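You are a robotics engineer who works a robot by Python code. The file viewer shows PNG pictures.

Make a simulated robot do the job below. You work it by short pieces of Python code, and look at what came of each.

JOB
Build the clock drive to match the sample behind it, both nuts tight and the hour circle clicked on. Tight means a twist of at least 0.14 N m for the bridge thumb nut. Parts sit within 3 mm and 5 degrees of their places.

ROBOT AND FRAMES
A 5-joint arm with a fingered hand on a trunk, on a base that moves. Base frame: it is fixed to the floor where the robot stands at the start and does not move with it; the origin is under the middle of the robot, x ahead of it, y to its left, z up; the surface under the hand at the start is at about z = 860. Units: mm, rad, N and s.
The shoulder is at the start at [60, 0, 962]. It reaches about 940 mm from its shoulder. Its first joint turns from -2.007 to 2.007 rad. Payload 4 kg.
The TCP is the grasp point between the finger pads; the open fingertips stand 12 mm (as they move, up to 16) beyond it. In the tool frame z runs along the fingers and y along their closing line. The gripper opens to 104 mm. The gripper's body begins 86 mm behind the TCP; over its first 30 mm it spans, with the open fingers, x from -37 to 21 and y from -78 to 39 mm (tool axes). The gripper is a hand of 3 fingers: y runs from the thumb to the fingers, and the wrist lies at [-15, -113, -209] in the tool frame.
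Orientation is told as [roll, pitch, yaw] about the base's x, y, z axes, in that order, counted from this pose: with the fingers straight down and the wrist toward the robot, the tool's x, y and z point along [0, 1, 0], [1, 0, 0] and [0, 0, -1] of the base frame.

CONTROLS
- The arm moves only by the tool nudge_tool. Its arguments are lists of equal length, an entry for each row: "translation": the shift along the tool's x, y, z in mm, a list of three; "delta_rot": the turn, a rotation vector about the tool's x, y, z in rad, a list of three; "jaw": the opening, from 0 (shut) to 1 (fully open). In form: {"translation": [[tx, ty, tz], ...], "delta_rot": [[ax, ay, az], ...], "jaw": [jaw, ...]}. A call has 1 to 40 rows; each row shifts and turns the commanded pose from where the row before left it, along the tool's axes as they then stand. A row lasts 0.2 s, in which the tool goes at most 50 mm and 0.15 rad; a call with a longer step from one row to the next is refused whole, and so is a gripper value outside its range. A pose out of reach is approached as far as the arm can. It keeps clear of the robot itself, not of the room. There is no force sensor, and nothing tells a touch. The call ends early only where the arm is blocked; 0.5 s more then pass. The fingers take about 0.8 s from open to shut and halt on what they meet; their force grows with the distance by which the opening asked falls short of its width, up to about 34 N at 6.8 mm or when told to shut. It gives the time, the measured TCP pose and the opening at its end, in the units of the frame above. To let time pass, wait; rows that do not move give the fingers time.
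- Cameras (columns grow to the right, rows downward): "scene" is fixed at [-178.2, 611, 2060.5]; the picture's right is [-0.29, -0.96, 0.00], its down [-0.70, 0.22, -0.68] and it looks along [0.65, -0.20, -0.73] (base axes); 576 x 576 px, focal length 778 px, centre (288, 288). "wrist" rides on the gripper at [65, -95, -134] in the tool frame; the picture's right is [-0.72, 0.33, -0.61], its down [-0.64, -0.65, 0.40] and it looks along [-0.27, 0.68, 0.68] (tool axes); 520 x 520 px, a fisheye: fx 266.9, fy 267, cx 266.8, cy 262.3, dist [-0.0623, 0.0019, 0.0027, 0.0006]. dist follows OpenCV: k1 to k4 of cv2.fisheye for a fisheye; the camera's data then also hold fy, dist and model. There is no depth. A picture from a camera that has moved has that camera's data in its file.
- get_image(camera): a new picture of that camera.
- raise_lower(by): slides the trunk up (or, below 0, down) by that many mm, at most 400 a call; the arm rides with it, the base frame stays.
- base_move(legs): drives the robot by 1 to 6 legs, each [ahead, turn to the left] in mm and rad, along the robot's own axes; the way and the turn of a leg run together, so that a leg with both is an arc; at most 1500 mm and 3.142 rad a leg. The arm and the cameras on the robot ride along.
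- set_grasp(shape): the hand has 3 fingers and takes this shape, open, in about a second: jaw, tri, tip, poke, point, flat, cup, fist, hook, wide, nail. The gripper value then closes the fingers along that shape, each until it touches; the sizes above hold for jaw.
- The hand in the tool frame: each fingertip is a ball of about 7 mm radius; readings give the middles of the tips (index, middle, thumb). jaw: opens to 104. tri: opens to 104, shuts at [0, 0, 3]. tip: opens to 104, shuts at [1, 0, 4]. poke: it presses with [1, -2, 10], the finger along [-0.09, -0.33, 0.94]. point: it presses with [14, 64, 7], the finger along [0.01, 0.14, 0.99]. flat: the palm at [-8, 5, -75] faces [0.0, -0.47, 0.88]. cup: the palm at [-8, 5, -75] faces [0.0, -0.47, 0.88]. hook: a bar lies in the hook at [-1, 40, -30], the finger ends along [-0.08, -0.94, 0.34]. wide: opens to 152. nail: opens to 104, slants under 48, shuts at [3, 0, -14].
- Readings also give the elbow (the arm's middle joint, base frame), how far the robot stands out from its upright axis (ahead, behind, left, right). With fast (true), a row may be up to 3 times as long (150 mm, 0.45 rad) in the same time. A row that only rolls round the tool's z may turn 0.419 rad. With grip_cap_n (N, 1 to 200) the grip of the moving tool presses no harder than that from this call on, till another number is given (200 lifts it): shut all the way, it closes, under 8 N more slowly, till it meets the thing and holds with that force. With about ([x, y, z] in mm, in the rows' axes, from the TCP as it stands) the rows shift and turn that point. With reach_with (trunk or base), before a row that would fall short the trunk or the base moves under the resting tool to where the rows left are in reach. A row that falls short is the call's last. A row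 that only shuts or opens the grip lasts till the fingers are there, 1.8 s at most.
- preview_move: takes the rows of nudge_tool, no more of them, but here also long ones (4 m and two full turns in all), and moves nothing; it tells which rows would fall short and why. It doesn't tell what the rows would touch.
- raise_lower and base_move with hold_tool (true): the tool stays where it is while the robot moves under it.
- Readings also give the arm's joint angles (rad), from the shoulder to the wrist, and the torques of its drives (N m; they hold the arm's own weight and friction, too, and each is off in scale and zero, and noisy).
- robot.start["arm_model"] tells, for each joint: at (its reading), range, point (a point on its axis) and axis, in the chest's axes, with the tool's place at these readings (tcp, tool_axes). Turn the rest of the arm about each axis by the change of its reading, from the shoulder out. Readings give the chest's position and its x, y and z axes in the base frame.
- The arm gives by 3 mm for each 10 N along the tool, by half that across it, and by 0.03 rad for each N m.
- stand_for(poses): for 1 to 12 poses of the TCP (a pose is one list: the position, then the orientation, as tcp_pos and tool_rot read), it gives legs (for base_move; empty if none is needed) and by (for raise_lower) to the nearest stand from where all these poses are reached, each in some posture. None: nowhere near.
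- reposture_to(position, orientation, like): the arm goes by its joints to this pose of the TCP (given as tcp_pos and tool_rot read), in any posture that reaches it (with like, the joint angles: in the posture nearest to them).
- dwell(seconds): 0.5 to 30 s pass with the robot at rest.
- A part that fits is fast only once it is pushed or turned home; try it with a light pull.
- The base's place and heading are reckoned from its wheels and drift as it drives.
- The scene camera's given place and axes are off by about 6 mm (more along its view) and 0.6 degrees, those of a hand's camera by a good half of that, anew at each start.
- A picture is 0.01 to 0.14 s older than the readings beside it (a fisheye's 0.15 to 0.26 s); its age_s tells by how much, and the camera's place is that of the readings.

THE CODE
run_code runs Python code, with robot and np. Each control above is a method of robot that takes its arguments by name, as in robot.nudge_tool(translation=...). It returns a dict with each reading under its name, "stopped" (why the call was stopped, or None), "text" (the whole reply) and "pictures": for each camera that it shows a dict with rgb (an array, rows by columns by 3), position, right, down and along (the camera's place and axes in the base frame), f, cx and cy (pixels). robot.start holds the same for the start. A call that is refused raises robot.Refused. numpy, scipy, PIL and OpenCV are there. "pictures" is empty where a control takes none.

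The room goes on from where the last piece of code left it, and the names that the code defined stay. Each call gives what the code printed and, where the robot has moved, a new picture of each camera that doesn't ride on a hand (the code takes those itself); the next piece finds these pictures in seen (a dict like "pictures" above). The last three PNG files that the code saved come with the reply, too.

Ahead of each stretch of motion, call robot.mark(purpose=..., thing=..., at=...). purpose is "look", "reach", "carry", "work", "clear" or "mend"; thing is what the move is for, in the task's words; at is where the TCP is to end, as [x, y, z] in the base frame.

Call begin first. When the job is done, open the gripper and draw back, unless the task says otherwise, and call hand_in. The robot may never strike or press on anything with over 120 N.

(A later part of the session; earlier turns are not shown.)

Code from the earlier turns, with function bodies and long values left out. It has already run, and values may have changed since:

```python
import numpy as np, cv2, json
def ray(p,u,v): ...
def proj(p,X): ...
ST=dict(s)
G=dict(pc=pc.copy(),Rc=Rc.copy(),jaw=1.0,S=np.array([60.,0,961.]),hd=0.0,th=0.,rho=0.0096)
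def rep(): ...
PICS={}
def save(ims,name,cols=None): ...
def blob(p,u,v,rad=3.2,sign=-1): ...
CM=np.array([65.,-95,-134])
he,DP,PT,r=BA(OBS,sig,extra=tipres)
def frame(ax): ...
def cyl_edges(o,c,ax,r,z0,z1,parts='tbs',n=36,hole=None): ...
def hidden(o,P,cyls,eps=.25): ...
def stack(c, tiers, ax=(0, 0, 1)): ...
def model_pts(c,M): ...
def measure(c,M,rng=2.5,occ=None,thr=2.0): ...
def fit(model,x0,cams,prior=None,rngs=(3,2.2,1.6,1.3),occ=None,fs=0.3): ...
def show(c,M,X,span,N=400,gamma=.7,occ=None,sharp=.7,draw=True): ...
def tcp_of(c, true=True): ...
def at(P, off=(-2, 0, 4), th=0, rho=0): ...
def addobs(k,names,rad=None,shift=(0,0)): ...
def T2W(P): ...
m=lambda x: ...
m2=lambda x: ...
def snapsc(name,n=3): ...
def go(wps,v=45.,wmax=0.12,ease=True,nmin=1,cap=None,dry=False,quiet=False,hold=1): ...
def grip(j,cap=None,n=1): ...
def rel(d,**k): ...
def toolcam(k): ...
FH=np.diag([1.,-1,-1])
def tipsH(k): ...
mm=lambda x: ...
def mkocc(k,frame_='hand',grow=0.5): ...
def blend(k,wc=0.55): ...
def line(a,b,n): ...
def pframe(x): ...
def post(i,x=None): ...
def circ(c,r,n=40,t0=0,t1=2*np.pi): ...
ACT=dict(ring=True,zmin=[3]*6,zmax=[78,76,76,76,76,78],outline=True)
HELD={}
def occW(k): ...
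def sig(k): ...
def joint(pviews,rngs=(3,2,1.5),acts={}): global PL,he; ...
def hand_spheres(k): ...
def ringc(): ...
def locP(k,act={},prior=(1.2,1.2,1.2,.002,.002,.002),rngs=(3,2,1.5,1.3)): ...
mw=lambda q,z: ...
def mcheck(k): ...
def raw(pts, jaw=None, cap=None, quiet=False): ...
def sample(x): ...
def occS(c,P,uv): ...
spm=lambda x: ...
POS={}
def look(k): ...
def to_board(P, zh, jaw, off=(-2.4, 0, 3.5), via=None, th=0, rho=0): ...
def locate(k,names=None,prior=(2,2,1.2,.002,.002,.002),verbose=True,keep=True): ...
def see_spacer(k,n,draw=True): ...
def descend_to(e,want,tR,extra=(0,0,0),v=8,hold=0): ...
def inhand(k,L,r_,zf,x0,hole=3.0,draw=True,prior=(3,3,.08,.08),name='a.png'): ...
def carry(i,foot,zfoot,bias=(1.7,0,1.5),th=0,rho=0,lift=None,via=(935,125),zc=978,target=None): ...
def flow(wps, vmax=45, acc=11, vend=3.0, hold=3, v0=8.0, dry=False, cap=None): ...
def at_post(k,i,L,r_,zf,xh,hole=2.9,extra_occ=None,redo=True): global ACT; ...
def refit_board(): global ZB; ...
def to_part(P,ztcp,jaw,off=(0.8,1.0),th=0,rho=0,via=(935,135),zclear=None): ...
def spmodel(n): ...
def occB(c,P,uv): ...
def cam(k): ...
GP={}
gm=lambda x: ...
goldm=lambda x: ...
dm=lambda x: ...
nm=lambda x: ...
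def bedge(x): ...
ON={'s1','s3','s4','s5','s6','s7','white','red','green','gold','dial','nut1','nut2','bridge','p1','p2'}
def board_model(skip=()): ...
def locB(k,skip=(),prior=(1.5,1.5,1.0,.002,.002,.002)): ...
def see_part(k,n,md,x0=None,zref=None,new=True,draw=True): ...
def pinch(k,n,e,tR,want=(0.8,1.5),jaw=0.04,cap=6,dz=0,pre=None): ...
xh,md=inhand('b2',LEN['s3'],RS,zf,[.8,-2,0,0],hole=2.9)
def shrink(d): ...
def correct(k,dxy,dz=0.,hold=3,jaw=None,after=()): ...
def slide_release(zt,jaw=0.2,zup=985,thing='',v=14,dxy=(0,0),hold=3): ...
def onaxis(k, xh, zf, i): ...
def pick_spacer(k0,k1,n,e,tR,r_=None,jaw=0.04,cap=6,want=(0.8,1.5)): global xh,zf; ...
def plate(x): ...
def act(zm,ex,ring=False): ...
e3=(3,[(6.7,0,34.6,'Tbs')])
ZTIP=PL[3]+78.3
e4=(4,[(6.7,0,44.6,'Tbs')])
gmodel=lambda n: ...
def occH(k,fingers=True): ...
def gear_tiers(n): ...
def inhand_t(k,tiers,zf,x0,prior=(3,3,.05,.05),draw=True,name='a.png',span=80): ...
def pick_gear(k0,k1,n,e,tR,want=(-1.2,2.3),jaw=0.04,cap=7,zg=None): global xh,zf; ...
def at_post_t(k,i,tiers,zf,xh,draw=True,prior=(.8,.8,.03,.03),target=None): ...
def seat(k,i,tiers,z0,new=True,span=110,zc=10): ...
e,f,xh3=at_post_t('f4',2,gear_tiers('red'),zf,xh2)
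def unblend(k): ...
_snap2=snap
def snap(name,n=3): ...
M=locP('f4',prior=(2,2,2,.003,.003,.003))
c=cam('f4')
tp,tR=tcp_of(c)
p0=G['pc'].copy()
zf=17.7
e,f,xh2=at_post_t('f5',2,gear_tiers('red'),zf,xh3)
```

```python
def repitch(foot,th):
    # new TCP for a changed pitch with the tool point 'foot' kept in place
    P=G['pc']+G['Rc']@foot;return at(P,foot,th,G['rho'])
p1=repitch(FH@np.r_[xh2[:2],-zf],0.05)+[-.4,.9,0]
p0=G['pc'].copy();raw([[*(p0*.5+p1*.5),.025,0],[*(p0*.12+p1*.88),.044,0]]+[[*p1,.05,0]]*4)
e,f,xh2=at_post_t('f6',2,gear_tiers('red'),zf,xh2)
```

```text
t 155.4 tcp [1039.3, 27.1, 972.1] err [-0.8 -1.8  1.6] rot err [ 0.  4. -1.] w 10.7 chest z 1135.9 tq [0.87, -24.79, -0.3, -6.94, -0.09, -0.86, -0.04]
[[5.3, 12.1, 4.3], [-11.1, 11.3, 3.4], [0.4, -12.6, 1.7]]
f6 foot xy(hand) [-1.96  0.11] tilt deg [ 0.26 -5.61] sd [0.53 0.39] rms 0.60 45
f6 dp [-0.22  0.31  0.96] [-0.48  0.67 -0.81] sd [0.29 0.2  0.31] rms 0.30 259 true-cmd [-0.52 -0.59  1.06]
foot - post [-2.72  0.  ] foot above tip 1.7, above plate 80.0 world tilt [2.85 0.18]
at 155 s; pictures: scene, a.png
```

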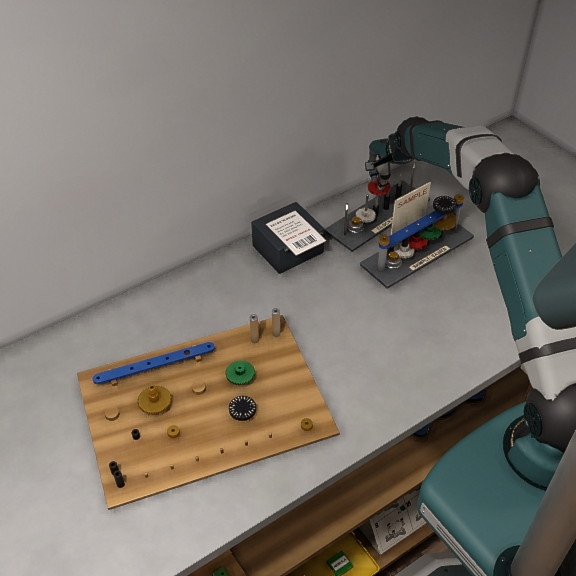

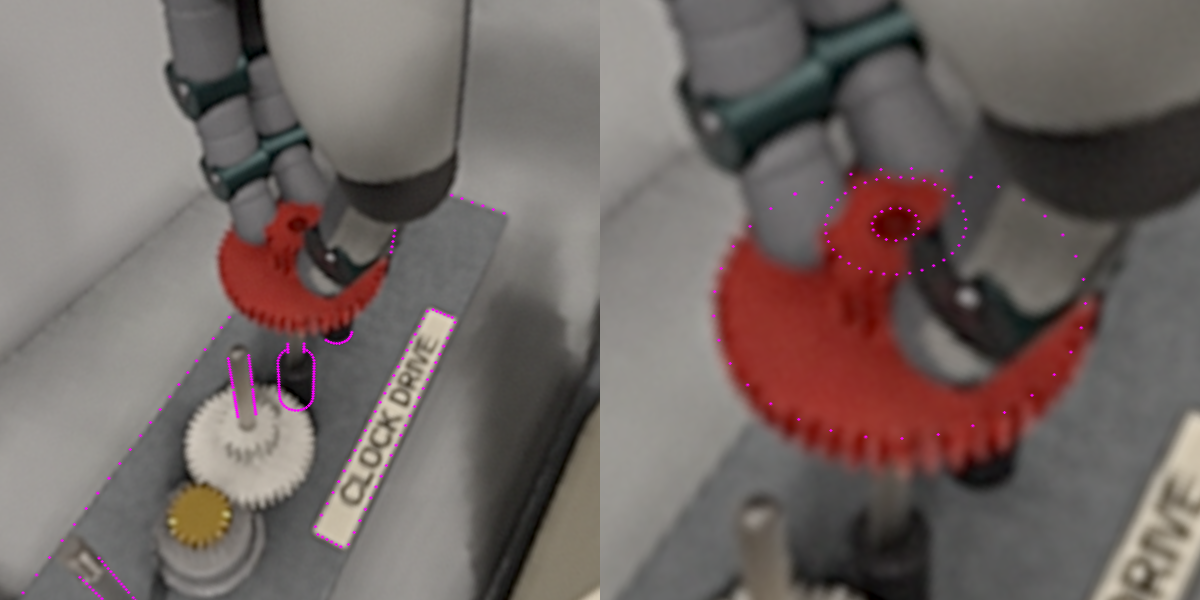

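```python
def measure(c,M,rng=2.5,occ=None,thr=2.0):
    cur=model_pts(c,M);P=np.vstack(cur);UV=[proj(c,x) for x in cur]
    Tn=np.vstack([np.gradient(u,axis=0) for u in UV]);sp=np.linalg.norm(Tn,axis=1);Tn/=sp[:,None]+1e-9;N=np.c_[-Tn[:,1],Tn[:,0]];uv=np.vstack(UV)
    hl=np.concatenate([np.full(len(u),(2.4 if np.linalg.norm(np.diff(u,axis=0),axis=1).sum()>55 else .7) if c.get('teeth') else .7) for u in UV])
    vis=~hidden(c['position'],P,[m[:5] for m in M if not isinstance(m,np.ndarray)])
    if occ is not None: vis&=~occ(c,P,uv)
    img=c.get('f32',c['rgb'].astype(np.float32));H,W=img.shape[:2]
    vis&=(uv[:,0]>4)&(uv[:,0]<W-5)&(uv[:,1]>4)&(uv[:,1]<H-5)
    if c.get('model'): vis&=np.hypot(uv[:,0]-c['cx'],uv[:,1]-c['cy'])<272
    ss=np.arange(-rng-1,rng+1.01,.25);ts=np.linspace(-1,1,7 if c.get('teeth') else 3);prof=0
    for t in ts:
        Q=(uv[:,None]+ss[None,:,None]*N[:,None]+t*(hl[:,None]*Tn)[:,None]).astype(np.float32)
        prof=prof+cv2.remap(img,Q[...,0],Q[...,1],cv2.INTER_LANCZOS4)/len(ts)
    g=np.linalg.norm(prof[:,4:]-prof[:,:-4],axis=2);s2=ss[2:-2]
    pk=(g[:,1:-1]>=g[:,:-2])&(g[:,1:-1]>=g[:,2:]);score=np.where(pk,np.sqrt(g[:,1:-1])*np.exp(-.5*(s2[1:-1]/(rng*.8))**2),0)
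    j=score.argmax(1)+1;i=np.arange(len(j));a,b,cc=g[i,j-1],g[i,j],g[i,j+1]
    off=s2[j]+.25*np.clip(.5*(a-cc)/(a-2*b+cc-1e-9),-1,1)
    ok=vis&(score.max(1)>0)&(b>thr)
    wt=ok*np.sqrt(np.minimum(b/15,1))*np.sqrt(np.minimum(sp/1.5,1))
    return uv+off[:,None]*N,N,wt,vis
def gshape(x,g,zf):
    # g: wheel top radius, wheel bottom radius, thickness, pinion radius, hole radius ; x: foot xy, tilt
    return stack([x[0],x[1],-zf],[(g[0],6.5-g[2],6.5,'t'),(g[1],6.5-g[2],6.4-g[2]+.2,'b'),(g[3],6.5,18.5,'t',g[4])],ax=(x[2],x[3],1))
def tcam(k): h=toolcam(k);h['teeth']=True;return h
def gcal(k,zf,x0,r0):
    q,sd,rms,n=fit(lambda q:gshape([q[0],q[1],0,0],q[2:],zf),[x0[0],x0[1],r0,r0+.4,6.5,8.8,2.9],[tcam(k)],prior=[2,2,1,1,1,1,.5],occ=occH(k),rngs=(2.5,2,1.5,1.3));print(k,q,sd,rms,n);return q
qa=gcal('f1',tcp_of(cam('f1'))[0][2]-878.0,[0.3,-5],24);qb=gcal('f2',17.7,[-1.5,-.8],24)
GS={'red':(qa[2:]+qb[2:])/2}
def inhand_g(k,n,zf,x0,prior=(1.5,1.5,.06,.06)):
    x,sd,rms,m_=fit(lambda x:gshape(x,GS[n],zf),x0,[tcam(k)],prior=prior,occ=occH(k),rngs=(2.5,2,1.5,1.3))
    print(k,'foot xy(hand)',x[:2],'tilt deg',np.degrees(x[2:4]),'sd',sd[:2],'rms %.2f'%rms,m_);return x
out=[]
for k in ('f2','f3','f4','f5','f6'):
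    x=inhand_g(k,'red',17.7,[-1.6,-.6,0,-.04]);out.append(show(tcam(k),gshape(x,GS['red'],17.7),[0,0,-10],70,400,occ=occH(k)))
    if k!='f2': tp,tR=tcp_of(cam(k));print('   e',tp+tR@FH@np.r_[x[:2],-17.7]-post(2)-[0,0,78.3])
save(out,'a.png',3)
```

```text
f1 [-0.17 -4.72 24.07 24.45  4.7   9.52  2.69] [0.11 0.1  0.19 0.27 0.8  0.12 0.1 ] 0.4321744247078979 79
f2 [-1.61 -0.94 24.14 24.59  4.37  8.72  2.81] [0.12 0.15 0.22 0.28 1.07 0.22 0.13] 0.5125327648752891 71
f2 foot xy(hand) [-1.44 -0.78] tilt deg [-0.51 -0.5 ] sd [0.33 0.37] rms 0.53 73
f3 foot xy(hand) [-1.69 -0.92] tilt deg [ 0.39 -2.89] sd [0.37 0.27] rms 0.53 62
   e [ 1.88 -1.51  3.89]
f4 foot xy(hand) [-2.22 -1.37] tilt deg [ 2.68 -0.77] sd [0.38 0.41] rms 0.53 64
   e [ 1.41 -1.37 -0.41]
f5 foot xy(hand) [-2.85 -0.97] tilt deg [ 3.38 -3.7 ] sd [0.34 0.36] rms 0.48 61
   e [ 0.65 -2.28  1.97]
f6 foot xy(hand) [-3.01 -0.6 ] tilt deg [ 3.69 -3.55] sd [0.36 0.35] rms 0.51 56
   e [-2.06 -1.08  1.78]
at 155 s; pictures: a.png
```

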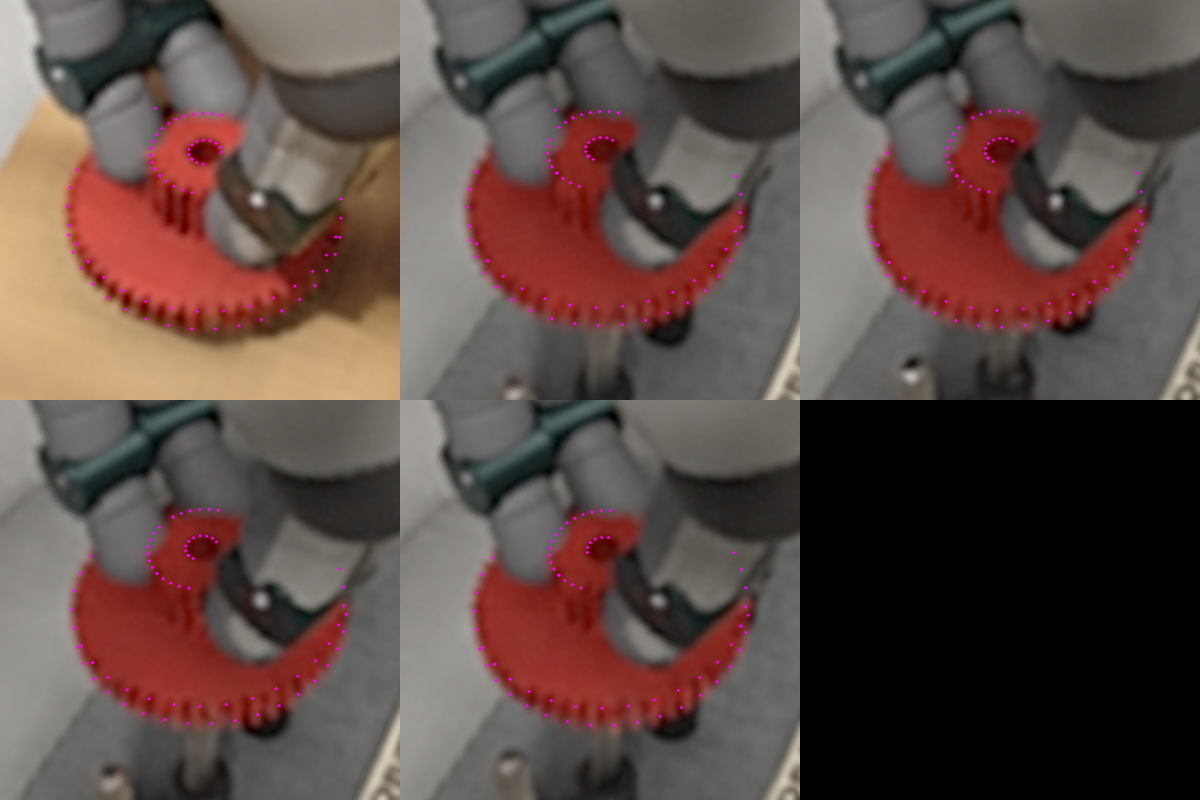

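```python
def at_post_g(k,i,n,zf,xh,draw=True):
    look(k);print(ST['fingertips'])
    xa=inhand_g(k,n,zf,xh);xb=inhand_t(k,gear_tiers(n),zf,xa,prior=(.8,.8,.03,.03),draw=False);xh=xa*.6+xb*.4
    ax=(xh[2],xh[3],1);tiers=gear_tiers(n);HELD[k]=stack([xh[0],xh[1],-zf],[(t[0]+1,t[1],t[2]) for t in tiers],ax=ax)
    M=locP(k);c=cam(k);tp,tR=tcp_of(c);f=tp+tR@FH@np.r_[xh[:2],-zf];e=f-post(i);a_=tR@FH@ax
    print('foot - post',e[:2],'foot above tip %.1f, above plate %.1f'%(f[2]-ZTIP,e[2]),'world tilt',np.degrees(a_[:2]))
    if draw: save([show(c,M,f+[0,0,-15],190,600,occ=occW(k)),show(c,stack(f,tiers,ax=a_),f+[0,0,5],2*tiers[0][0]+30,600,gamma=.7)],'a.png')
    return e,f,xh
correct('f6',[2.2,.8],dz=0)
e,f,xh2=at_post_g('f7',2,'red',zf,x,draw=False)
```

```text
correct: tang 0.85 (cmd 0.38) rad 2.18 (cmd 1.53)
t 156.7 tcp [1042.0, 28.4, 971.9] err [ 0.4 -0.8  1.4] rot err [ 0.  4. -2.] w 10.7 chest z 1135.9 tq [0.93, -25.47, -0.28, -7.05, -0.11, -0.9, -0.06]
[[5.3, 12.1, 4.3], [-11.1, 11.3, 3.4], [0.4, -12.6, 1.7]]
f7 foot xy(hand) [-3.22 -0.77] tilt deg [ 4.83 -2.95] sd [0.31 0.32] rms 0.53 58
f7 foot xy(hand) [-2.57 -0.45] tilt deg [ 4.67 -3.12] sd [0.55 0.5 ] rms 0.59 43
f7 dp [-0.43 -1.4   0.22] [-0.94 -0.1  -0.77] sd [0.25 0.28 0.29] rms 0.33 265 true-cmd [-0.49 -1.38  0.92]
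foot - post [-0.45 -1.48] foot above tip 1.6, above plate 79.9 world tilt [0.5 4.8]
at 157 s; pictures: scene
```

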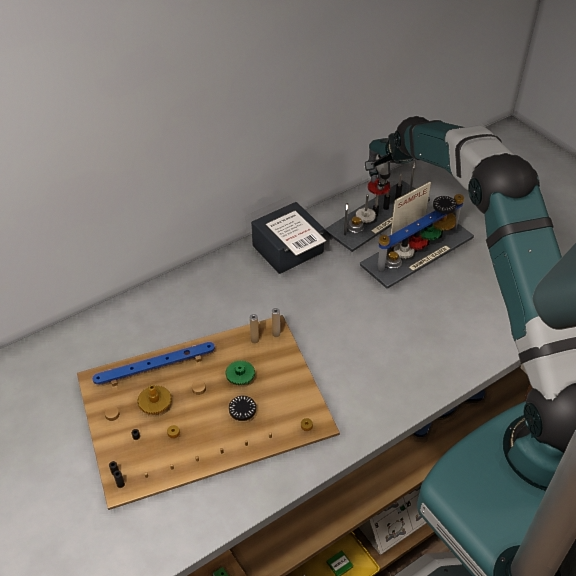

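```python
p0=G['pc'].copy();raw([p0+[.1,.5,0],p0+[.2,.9,0],p0+[.2,1.1,0]]+[p0+[.2,1.1,0]]*3)
e,f,xh2=at_post_g('f8',2,'red',zf,xh2)
```

```text
t 158.0 tcp [1042.7, 30.1, 973.0] err [ 0.9 -0.2  2.5] rot err [ 3.  5. -1.] w 10.7 chest z 1135.9 tq [0.82, -25.31, -0.36, -6.77, -0.12, -0.91, -0.04]
[[5.3, 12.1, 4.3], [-11.1, 11.3, 3.4], [0.4, -12.6, 1.7]]
f8 foot xy(hand) [-2.97 -0.46] tilt deg [ 3.47 -4.2 ] sd [0.33 0.41] rms 0.50 55
f8 foot xy(hand) [-2.54 -0.39] tilt deg [ 2.4 -4.1] sd [0.44 0.4 ] rms 0.53 39
f8 dp [ 0.36 -0.1   0.87] [-0.05  0.28 -0.86] sd [0.26 0.19 0.28] rms 0.32 279 true-cmd [ 0.62 -0.42  1.56]
foot - post [0.67 0.77] foot above tip 2.3, above plate 80.6 world tilt [1.53 2.98]
at 158 s; pictures: scene, a.png
```

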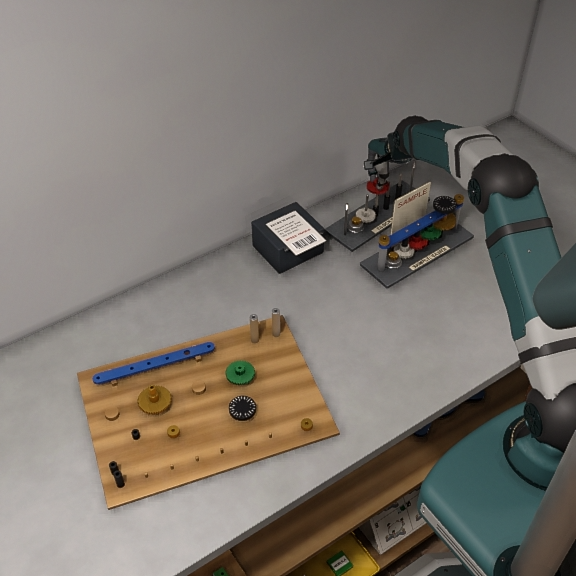

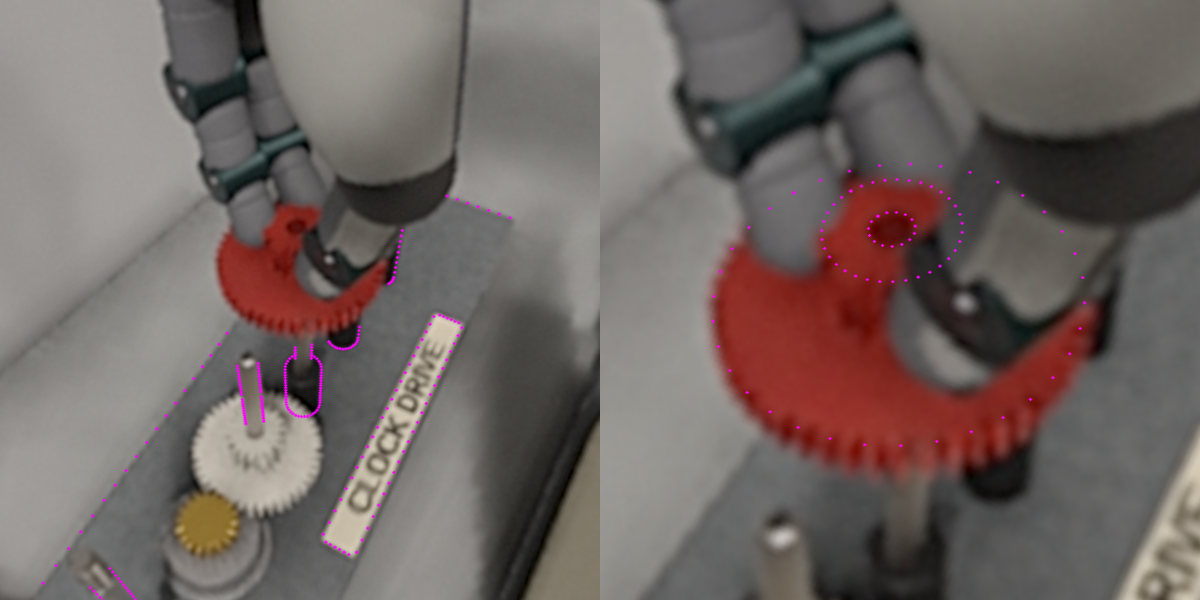

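```python
robot.mark(purpose='carry',thing='red gear',at=[*post(2)[:2],917])
p0=G['pc'].copy();d=np.array([-.35,-.4,0])
raw([p0+d*.7+[0,0,-.7],p0+d+[0,0,-1.8],p0+d+[0,0,-3.2],p0+d+[0,0,-5],p0+d+[0,0,-7]]+[p0+d+[0,0,-7]]*3)
e,f,xh3=at_post_g('f9',2,'red',zf,xh2,draw=False)
```

```text
t 159.8 tcp [1042.2, 28.7, 965.2] err [ 0.7 -1.2  1.7] rot err [ 1.  5. -3.] w 10.8 chest z 1135.9 tq [0.85, -25.09, -0.23, -6.91, -0.09, -1.18, -0.03]
[[6.3, 11.2, 4.3], [-10.4, 9.7, 3.2], [-0.4, -14.1, 3.2]]
f9 foot xy(hand) [-2.38 -0.44] tilt deg [ 2.06 -1.08] sd [0.4  0.53] rms 0.59 64
f9 foot xy(hand) [-1.48  0.12] tilt deg [-1.14 -2.48] sd [0.69 0.66] rms 0.58 45
f9 dp [0.22 0.41 1.64] [-0.71  0.45 -0.37] sd [0.28 0.24 0.33] rms 0.35 251 true-cmd [ 0.01 -0.71  1.99]
foot - post [-0.5   0.87] foot above tip -4.3, above plate 74.0 world tilt [-1.02  0.86]
at 160 s; pictures: scene
```

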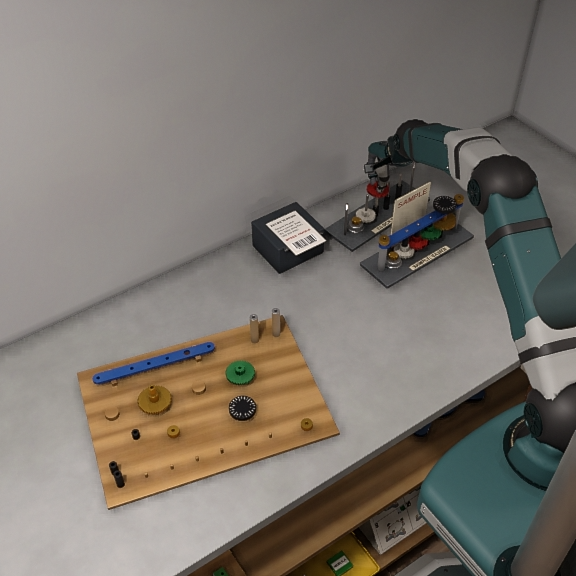

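```python
def slide_gear(hnow,hseat,th=None,dxy=(0,0),stop=2.):
    p0=G['pc'].copy();zs=p0[2]-(hnow-hseat);x,y=p0[:2]+dxy;th0=G['th'];th=th0 if th is None else th
    zs_=[];z=p0[2]
    for st_ in (4,7,10,11,11,11,11,11):
        if z-st_<zs+15: break
        z-=st_;zs_.append(z)
    zs_+=[h for h in (zs+13,zs+10,zs+7.5,zs+5,zs+stop) if h<z-1]
    pts=[[p0[0]+(x-p0[0])*min(1,(i+1)/2),p0[1]+(y-p0[1])*min(1,(i+1)/2),z,th0+(th-th0)*min(1,(i+1)/3),0] for i,z in enumerate(zs_)]
    return raw(pts+[pts[-1]]*3)
slide_gear(e[2]-1,24.6,th=0.03)
e,f,xh4=at_post_g('f10',2,'red',zf+1,xh3)
```

```text
t 162.3 tcp [1041.6, 29.0, 917.8] err [ 0.1 -0.9  0.7] rot err [ 1. -4. -2.] w 12.3 chest z 1135.9 tq [0.82, -26.11, -0.36, -6.7, -0.1, -1.04, -0.03]
[[6.3, 11.2, 4.3], [-10.8, 10.7, 2.2], [-0.5, -14.7, 2.3]]
f10 foot xy(hand) [-1.    0.11] tilt deg [-3.31 -4.7 ] sd [0.64 0.65] rms 0.57 64
f10 foot xy(hand) [-2.44  0.47] tilt deg [-1.14 -7.03] sd [0.59 0.61] rms 0.54 45
f10 dp [-0.21 -0.12  1.03] [ 1.65 -2.26 -1.8 ] sd [0.31 0.2  0.43] rms 0.31 193 true-cmd [ 0.08 -0.67  1.  ]
foot - post [-1.05  1.41] foot above tip -52.7, above plate 25.6 world tilt [ 3.51 -2.71]
at 162 s; pictures: scene, a.png
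```

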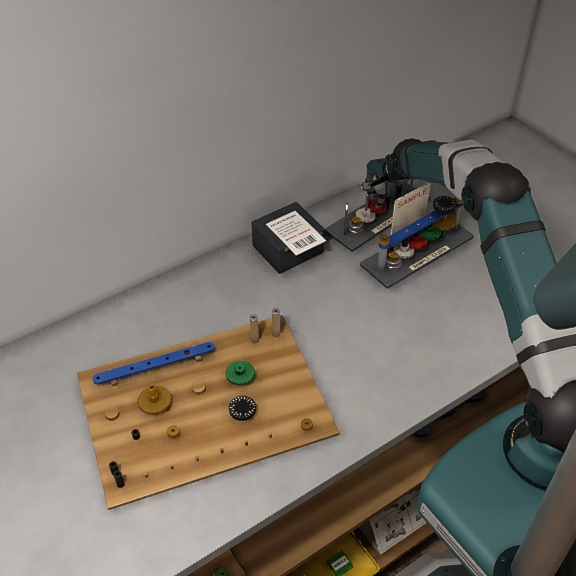

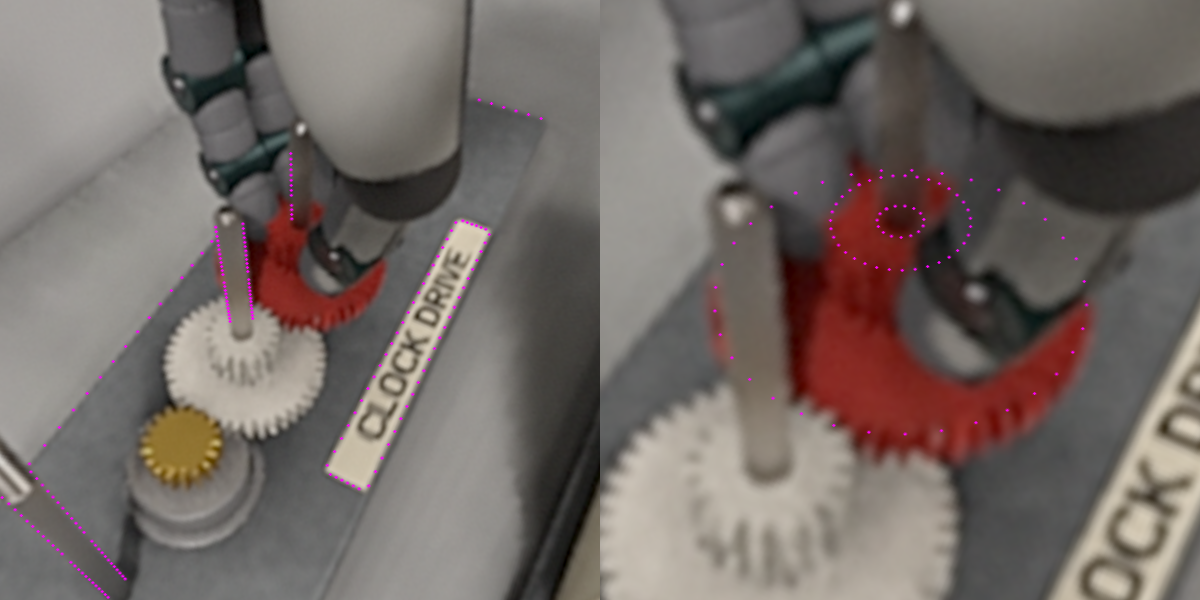

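```python
slide_release(2000,jaw=0.24,thing='red gear')
ACT['zmin'][2]=48;ACT['extra']=[e3,e4]
seat('f11',2,[t[:4] for t in gear_tiers('red')],24.6)
```

```text
grip t 163.4 w 26.7 [[5.5, 18.8, 4.2], [-11.2, 19.7, 3.2], [-0.5, -20.2, 3.2]]
t 165.1 tcp [1041.4, 29.5, 985.8] err [-0.1 -0.4  0.8] rot err [ 3.  2. -4.] w 27.0 chest z 1135.9 tq [0.74, -24.64, -0.19, -7.08, -0.08, -0.9, -0.04]
f11 dp [ 0.51 -0.19  0.44] [ 0.14 -0.07 -1.95] sd [0.25 0.22 0.29] rms 0.33 274 true-cmd [ 0.71 -0.59  0.68]
seat above plate [24.88] [0.33] 0.5548948374239984 51
at 165 s; pictures: scene, a.png
```

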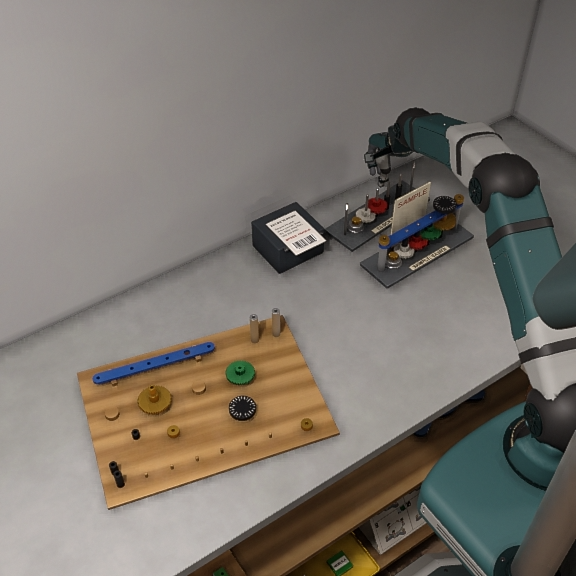

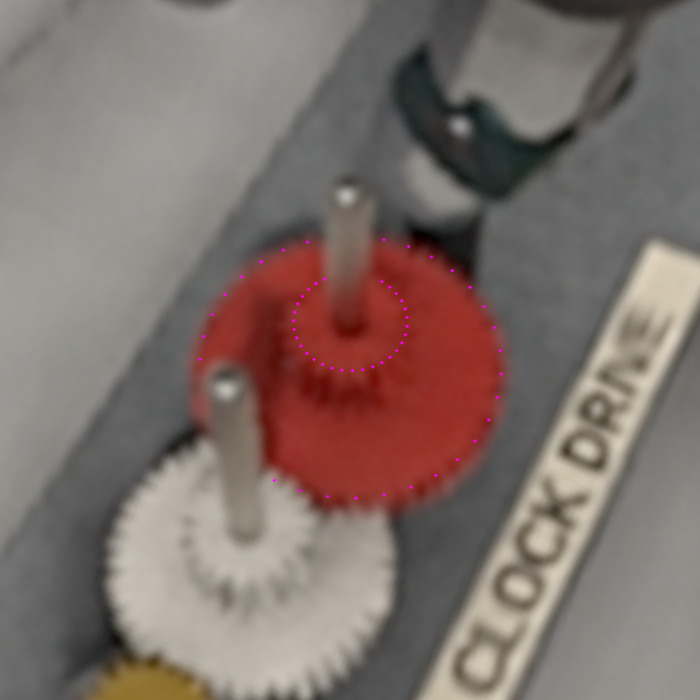

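```python
n='green';zg=GP[n][3]+12
robot.mark(purpose='reach',thing='green gear',at=[*POS[n],zg])
to_part(POS[n],zg,0.31,off=(-2.6,-0.3),zclear=950)
q,e,tp,tR=see_part('g1',n,gmodel(n))
for k in('a1','a3','e1','e2'):
    ON_=set(ON);ON|={'s3','s4','s5','white','red'} if k[0]=='a' else {'red'};locB(k);ON=ON_
def tc_(k): c=cam(k);c['teeth']=True;return c
x,sd,rms,kk=fit(gm,GP['green'],[tc_(k) for k in('v5','m2','m3','m4','a3','g1')],occ=occB,rngs=(2,1.6,1.3));print(x,sd,rms)
x2,sd,rms,kk=fit(gm,GP['white'],[tc_(k) for k in('v5','m2','m3','m4','a3','e1')],occ=occB,rngs=(2,1.6,1.3));print(x2,sd,rms)
```

```text
t 169.6 tcp [689.4, 437.6, 898.5] err [ 0.2 -0.9  1.2] rot err [-3. -3.  2.] w 32.8 chest z 1135.9 tq [0.78, -19.81, -0.3, -4.45, -0.08, -0.83, -0.02]
g1 dp [-1.27 -2.23 -0.29] [ 2.95 -1.65  1.  ] sd [0.13 0.11 0.17] rms 0.36 624 true-cmd [-1.01 -2.48  0.44]
green now [690.65 436.86] was [690.73 436.37] [0.18 0.17] rms 0.57 62 foot in tool [-1.07  2.34 27.95]
a1 dp [-0.24 -3.07 -2.41] [ 7.68  0.91 -4.6 ] sd [0.1  0.09 0.17] rms 0.35 1109 true-cmd [-1.86 -3.1  -3.69]
a3 dp [-0.27 -1.8  -1.82] [ 5.41 -0.8   3.56] sd [0.1  0.09 0.17] rms 0.39 1105 true-cmd [-1.81 -1.31 -1.86]
e1 dp [ 0.31 -2.17 -1.72] [ 2.18 -0.55  1.52] sd [0.12 0.13 0.12] rms 0.41 734 true-cmd [ 0.25 -2.67 -1.33]
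e2 dp [-0.37 -3.33 -0.91] [ 4.31 -0.34 -0.43] sd [0.11 0.13 0.11] rms 0.40 739 true-cmd [ 0.18 -2.89 -0.62]
[691.08 436.62  26.91 885.29   8.41 897.11] [0.23 0.13 0.1  0.27 0.11 0.25] 0.4993419783587881
[686.77 518.31  21.09 885.06   9.23 897.12] [0.13 0.11 0.07 0.14 0.07 0.12] 0.38978050020100674
at 170 s; pictures: scene, a.png
```

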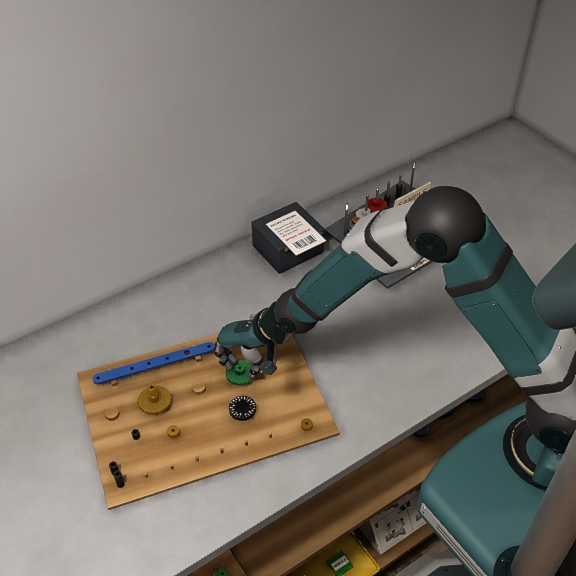

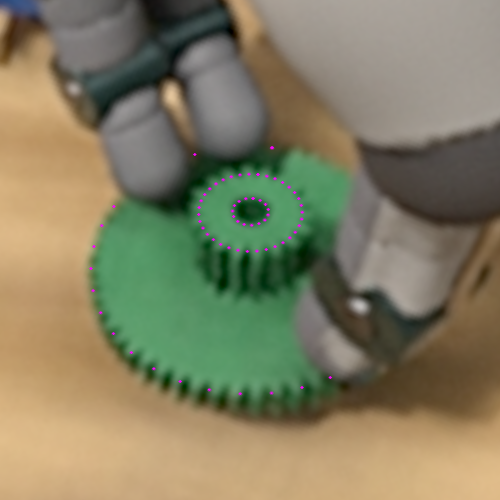

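```python
GP['green']=x.copy();POS['green']=x[:2].copy()
pick_gear('g1','g2','green',e,tR)
qa=gcal('g1',tcp_of(cam('g1'))[0][2]-878.8,[-1,-2.3],27);qb=gcal('g2',zf,xh,27)
GS['green']=(qa[2:]+qb[2:])/2;xh=inhand_g('g2','green',zf,xh)
```

```text
correct: tang 0.12 (cmd 0.06) rad 0.05 (cmd 0.05)
t 170.2 tcp [690.6, 437.1, 897.8] err [ 1.5 -1.4  2. ] rot err [-3. -3.  2.] w 32.8 chest z 1135.9 tq [0.8, -19.3, -0.21, -4.47, -0.09, -0.86, -0.06]
grip t 171.2 w 13.4 [[6.0, 11.5, 3.6], [-11.5, 9.7, 3.2], [0.0, -15.3, 2.4]]
[[6.1, 11.5, 4.2], [-11.5, 9.7, 3.2], [-0.5, -14.2, 1.7]]
g2 dp [-0.43 -1.85 -0.36] [ 1.99 -1.89  0.98] sd [0.13 0.11 0.21] rms 0.32 571 true-cmd [ 0.03 -2.69  0.79]
zf 17.7947637009255
g2 foot xy(hand) [-1.21 -0.21] tilt deg [-0.43  0.23] sd [0.51 0.39] rms 0.49 50
g1 [-1.41 -2.42 27.11 27.44  4.98  9.34  2.78] [0.11 0.1  0.16 0.29 0.83 0.14 0.1 ] 0.4259608018782509 75
g2 [-1.25 -0.31 27.16 27.39  4.7   8.19  2.88] [0.12 0.14 0.16 0.27 0.8  0.15 0.15] 0.42354741562627113 68
g2 foot xy(hand) [-0.88  0.18] tilt deg [-2.19 -0.92] sd [0.31 0.34] rms 0.51 69
at 172 s; pictures: scene, a.png
```

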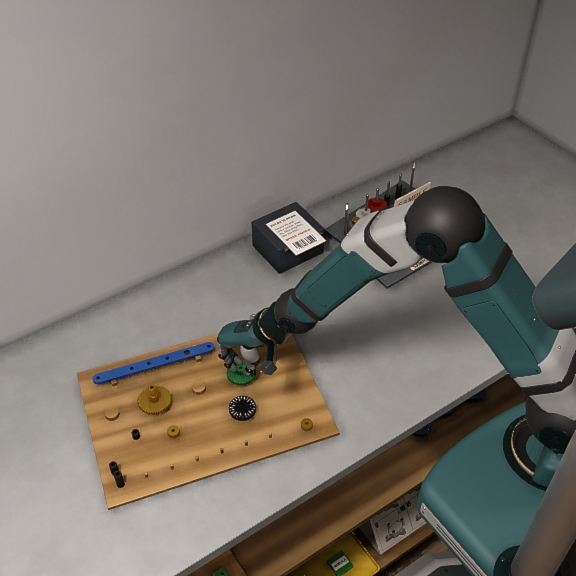

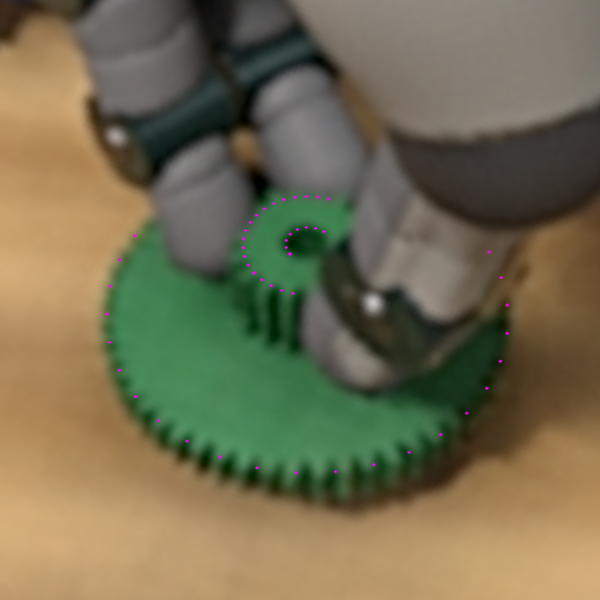

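```python
GS['green']=qb[2:].copy();xh=np.array([qb[0],qb[1],0,0])
def carry(i,foot,zfoot,bias=(0,0,0),th=0,rho=0,lift=None,via=(935,125),zc=978,target=None,z1=962):
    P=post(i) if target is None else np.array(target);tgt=at([P[0]+bias[0],P[1]+bias[1],zfoot+bias[2]],foot,th,rho);p0=G['pc'];j=G['jaw']
    z=max(zc+foot[2],tgt[2]+20);d=np.array(via)-p0[:2];u=d/np.linalg.norm(d);w_=tgt[:2]-via;w_/=np.linalg.norm(w_)
    wps=([[p0[0],p0[1],p0[2]+lift,G['th'],G['rho'],j]] if lift else [])+[[*(p0[:2]+u*50),max(p0[2]+lift+15,z1+foot[2]),G['th'],G['rho'],j],[*via,z+6,th,rho,j],[*(tgt[:2]-w_*9),z,th,rho,j],[*(tgt[:2]-w_*1.5),tgt[2]+9,th,rho,j],[*(tgt+[0,0,3]),th,rho,j],[*tgt,th,rho,j]]
    return flow(wps)
robot.mark(purpose='carry',thing='green gear',at=[*post(3)[:2],927])
carry(3,FH@np.r_[xh[:2],-zf],ZTIP+2.5,bias=(-.8,.5,0),lift=35)
e,f,xh2=at_post_g('g3',3,'green',zf,xh)
```

```text
t 176.7 tcp [1056.4, -6.7, 972.9] err [-0.6 -2.2  0.5] rot err [ 0.  2. -1.] w 11.7 chest z 1135.9 tq [0.73, -26.93, -0.43, -7.03, -0.11, -0.88, -0.04]
[[6.0, 12.5, 4.4], [-11.2, 8.7, 3.5], [0.0, -14.6, 1.9]]
g3 foot xy(hand) [-0.84  0.56] tilt deg [-0.35 -4.06] sd [0.46 0.42] rms 0.54 63
g3 foot xy(hand) [-0.5   0.61] tilt deg [-1.65 -3.86] sd [0.44 0.37] rms 0.59 51
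g3 dp [ 0.28 -0.66  0.41] [-0.46 -0.22 -0.76] sd [0.15 0.15 0.19] rms 0.24 270 true-cmd [ 0.13 -1.89  0.85]
foot - post [-1.52 -0.79] foot above tip 3.3, above plate 81.6 world tilt [ 3.91 -1.17]
at 177 s; pictures: scene, a.png
```

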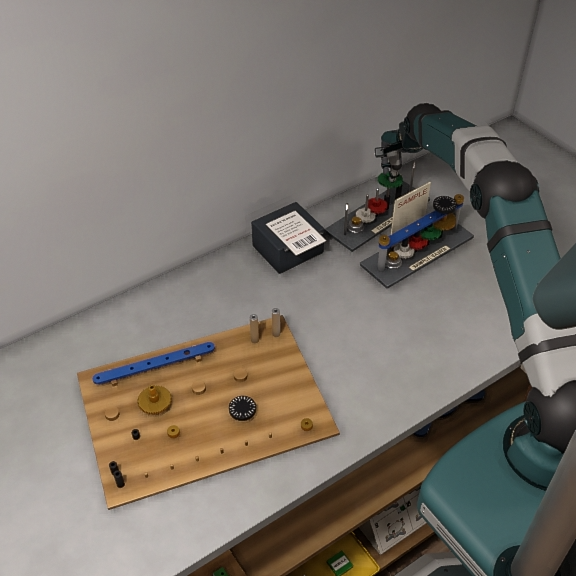

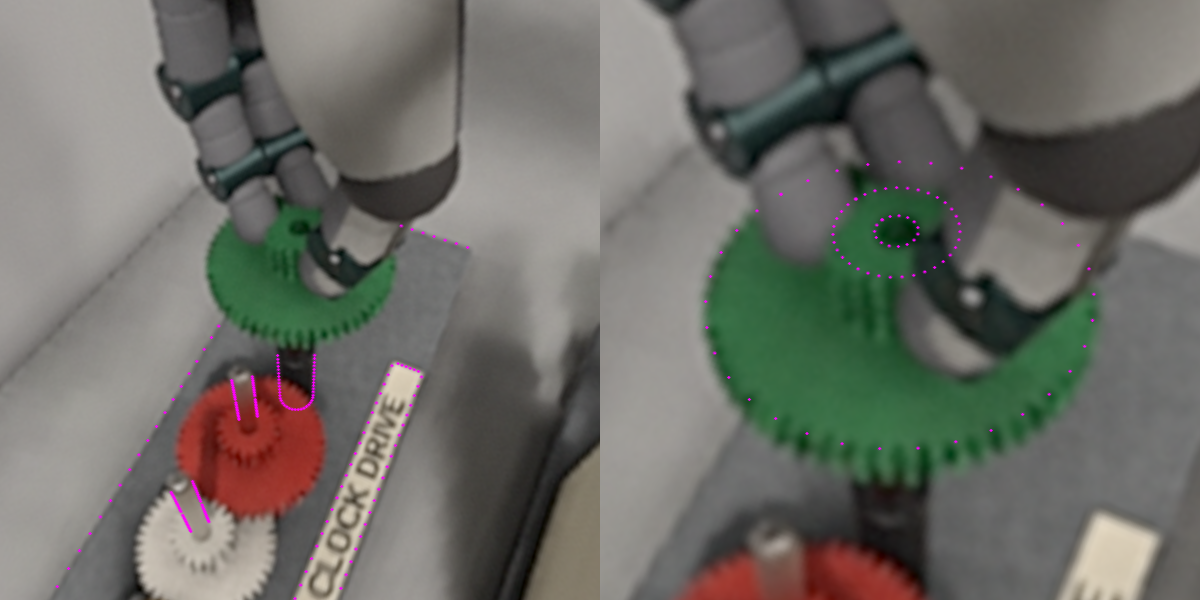

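```python
correct('g3',[1.2,1.1],dz=-1.2)
e,f,xh2=at_post_g('g4',3,'green',zf,xh2,draw=False)
```

```text
correct: tang 1.18 (cmd 0.53) rad 1.12 (cmd 0.51)
t 177.8 tcp [1059.4, -6.1, 972.4] err [ 1.9 -2.1  1.2] rot err [ 0.  2. -2.] w 11.7 chest z 1135.9 tq [0.64, -26.31, -0.25, -7.12, -0.11, -0.86, -0.04]
[[6.0, 12.5, 4.4], [-11.2, 8.7, 3.5], [0.0, -14.6, 1.9]]
g4 foot xy(hand) [-0.76  0.65] tilt deg [-1.04 -4.49] sd [0.33 0.31] rms 0.46 63
g4 foot xy(hand) [-0.47  0.6 ] tilt deg [-1.9  -4.07] sd [0.46 0.4 ] rms 0.55 51
g4 dp [ 0.55 -0.94  1.06] [-0.13 -0.16 -1.1 ] sd [0.16 0.15 0.19] rms 0.27 273 true-cmd [ 0.8  -2.15  0.97]
foot - post [-0.35 -0.49] foot above tip 2.3, above plate 80.6 world tilt [ 4.21 -1.73]
at 178 s; pictures: scene
```

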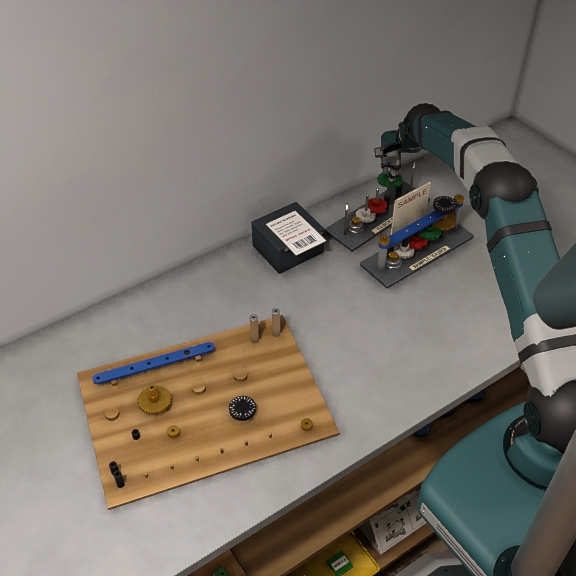

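```python
def probe(d,depth):
    p0=G['pc'].copy();d=np.r_[d,0.];zs=np.array([.1,.26,.46,.72,1])*depth
    raw([p0+d*(.7 if i==0 else 1)-[0,0,z] for i,z in enumerate(zs)]+[p0+d-[0,0,depth]]*3)
probe([0,.3],7.5)
e,f,xh3=at_post_g('g5',3,'green',zf,xh2,draw=False)
```

```text
t 179.5 tcp [1058.1, -5.0, 964.2] err [ 0.6 -1.3  0.5] rot err [ 0.  2. -2.] w 11.7 chest z 1135.9 tq [0.84, -26.56, -0.14, -7.14, -0.08, -0.92, -0.06]
[[6.0, 12.5, 4.4], [-11.2, 8.7, 3.5], [0.0, -14.6, 1.9]]
g5 foot xy(hand) [-0.6   0.81] tilt deg [-1.88 -5.06] sd [0.29 0.27] rms 0.49 68
g5 foot xy(hand) [-0.47  0.67] tilt deg [-2.3  -4.18] sd [0.4  0.33] rms 0.57 52
g5 dp [ 0.45 -0.56  0.78] [-0.2  -0.39 -0.42] sd [0.2  0.17 0.22] rms 0.29 263 true-cmd [ 0.31 -1.02  1.43]
foot - post [-0.94  1.07] foot above tip -4.8, above plate 73.5 world tilt [ 4.49 -2.44]
at 180 s; pictures: scene
```

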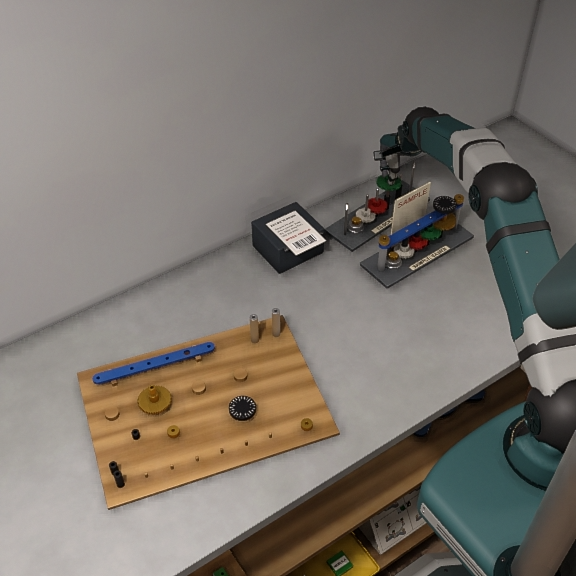

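```python
slide_gear(e[2],34.6)
tq=ST['joint torques'][1];ez=ST['tcp_pos'][2]-G['pc'][2];print(tq,ez)
if ez<3.5 and tq<-24:
    slide_release(2000,jaw=0.24,thing='green gear',zup=990)
    ACT['zmin'][3]=58;ACT['extra']=[e4]
    seat('g6',3,[t[:4] for t in gear_tiers('green')],34.6)
```

```text
t 181.9 tcp [1058.9, -3.7, 929.3] err [1.4 0.  2.5] rot err [ 0.  2. -2.] w 9.8 chest z 1135.9 tq [0.94, -26.42, -0.29, -7.73, -0.1, -1.28, -0.05]
-26.42 2.5255254723895177
grip t 183.0 w 25.0 [[5.8, 19.3, 4.4], [-11.0, 19.0, 2.6], [0.1, -20.7, 2.6]]
t 184.6 tcp [1057.6, -5.0, 990.6] err [ 0.1 -1.3  0.6] rot err [ 0.  0. -2.] w 24.6 chest z 1135.9 tq [0.8, -26.02, -0.12, -7.03, -0.1, -0.83, -0.06]
g6 dp [ 0.25 -0.51 -0.39] [-0.07 -0.04 -0.66] sd [0.15 0.15 0.19] rms 0.25 308 true-cmd [ 0.48 -1.66 -0.18]
seat above plate [34.95] [0.37] 0.5354182786076712 56
at 185 s; pictures: scene, a.png
```

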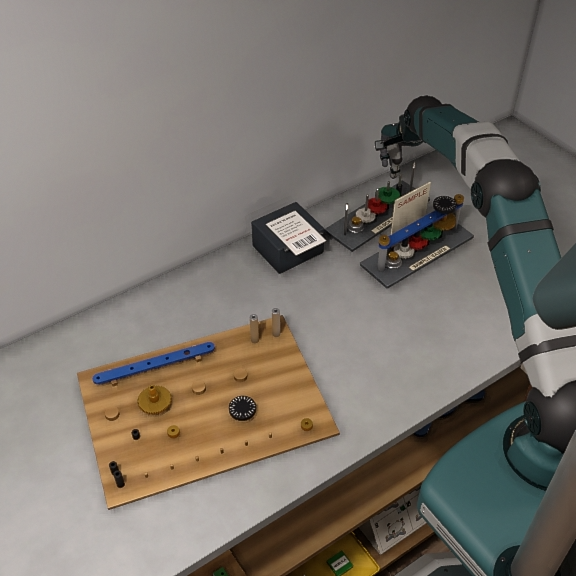

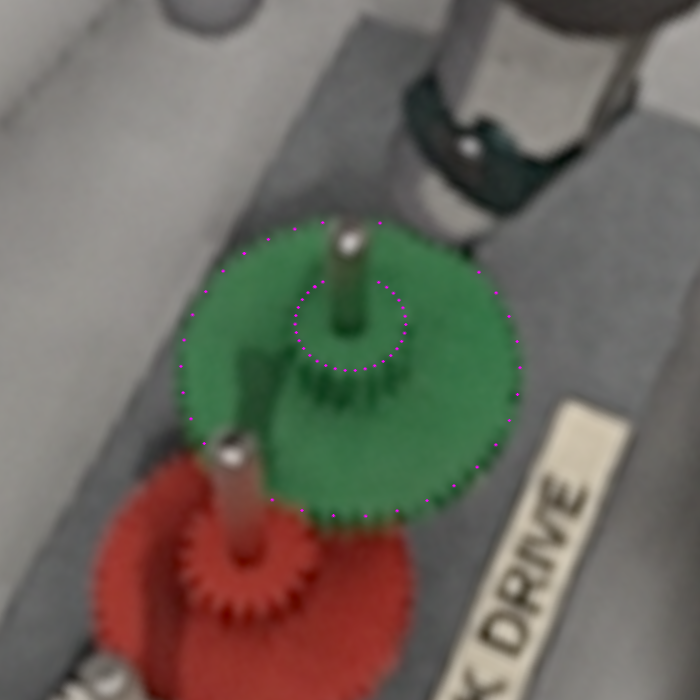

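```python
n='gold';zg=GP[n][3]+11.8
robot.mark(purpose='reach',thing='gold gear',at=[*POS[n],zg])
to_part(POS[n],zg,0.33,off=(-2.8,-1.2),zclear=960)
q,e,tp,tR=see_part('h1',n,lambda x:goldm(np.r_[x[:2],GP['gold'][2:]]))
x,sd,rms,kk=fit(goldm,GP['gold'],[tc_(k) for k in('v5','m2','m3','m4','e1','g1','h1')],occ=occB,rngs=(2,1.6,1.3));print(x,sd,rms)
```

```text
t 190.1 tcp [677.5, 601.9, 900.0] err [ 1.  -2.3  2.8] rot err [-1. -4. -1.] w 33.6 chest z 1135.9 tq [0.62, -23.69, -0.07, -5.74, -0.17, -0.84, -0.07]
h1 dp [ 0.07 -3.38 -0.12] [ 0.19 -0.62 -1.73] sd [0.17 0.16 0.13] rms 0.42 469 true-cmd [ 1.02 -3.87  0.94]
gold now [678.03 601.92] was [678.05 601.62] [0.14 0.13] rms 0.60 142 foot in tool [ 0.5   1.56 28.34]
[678.17 601.87  30.24 885.24   8.72 901.19   5.88 920.16] [0.07 0.09 0.07 0.1  0.04 0.12 0.06 0.11] 0.3877785070246474
at 190 s; pictures: scene, a.png
```

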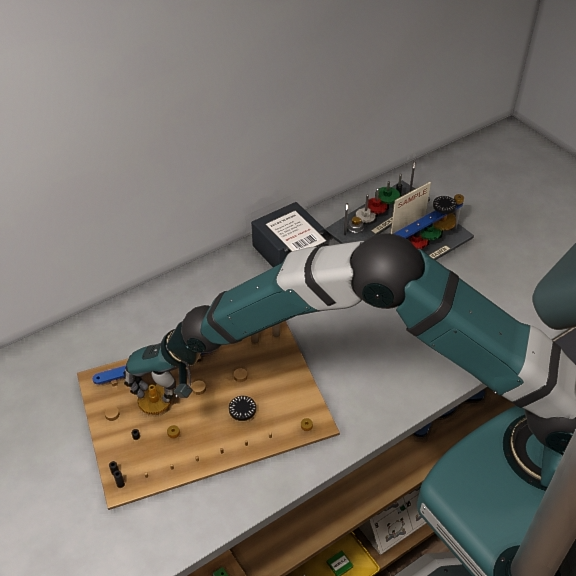

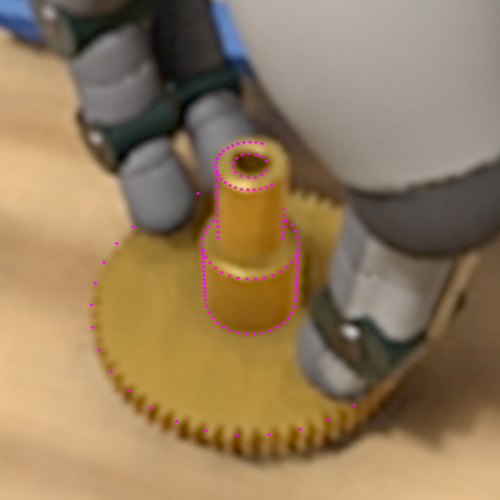

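```python
GP['gold']=x.copy();POS['gold']=x[:2].copy()
pick_gear('h1','h2','gold',e,tR,want=(-1.0,1.2),cap=9,zg=897.6)
```

```text
correct: tang 1.49 (cmd 0.84) rad 0.39 (cmd 0.00)
t 190.8 tcp [675.2, 602.1, 898.5] err [-0.6 -2.6  1.8] rot err [-0. -4. -2.] w 33.6 chest z 1135.9 tq [0.42, -23.21, -0.14, -6.03, -0.11, -0.88, -0.02]
grip t 192.0 w 9.9 [[6.4, 13.1, 3.8], [-10.3, 11.9, 2.7], [-1.5, -13.5, 3.1]]
[[6.2, 12.6, 5.1], [-10.3, 11.9, 2.7], [-1.5, -13.5, 3.1]]
h2 dp [ 0.   -2.51 -0.22] [ 0.24 -0.69 -0.86] sd [0.13 0.13 0.12] rms 0.34 353 true-cmd [ 0.18 -2.99  0.78]
zf 18.74065626750769
h2 foot xy(hand) [-2.15 -2.03] tilt deg [ 0.32 -0.62] sd [0.19 0.27] rms 0.47 92
at 193 s; pictures: scene, a.png
```

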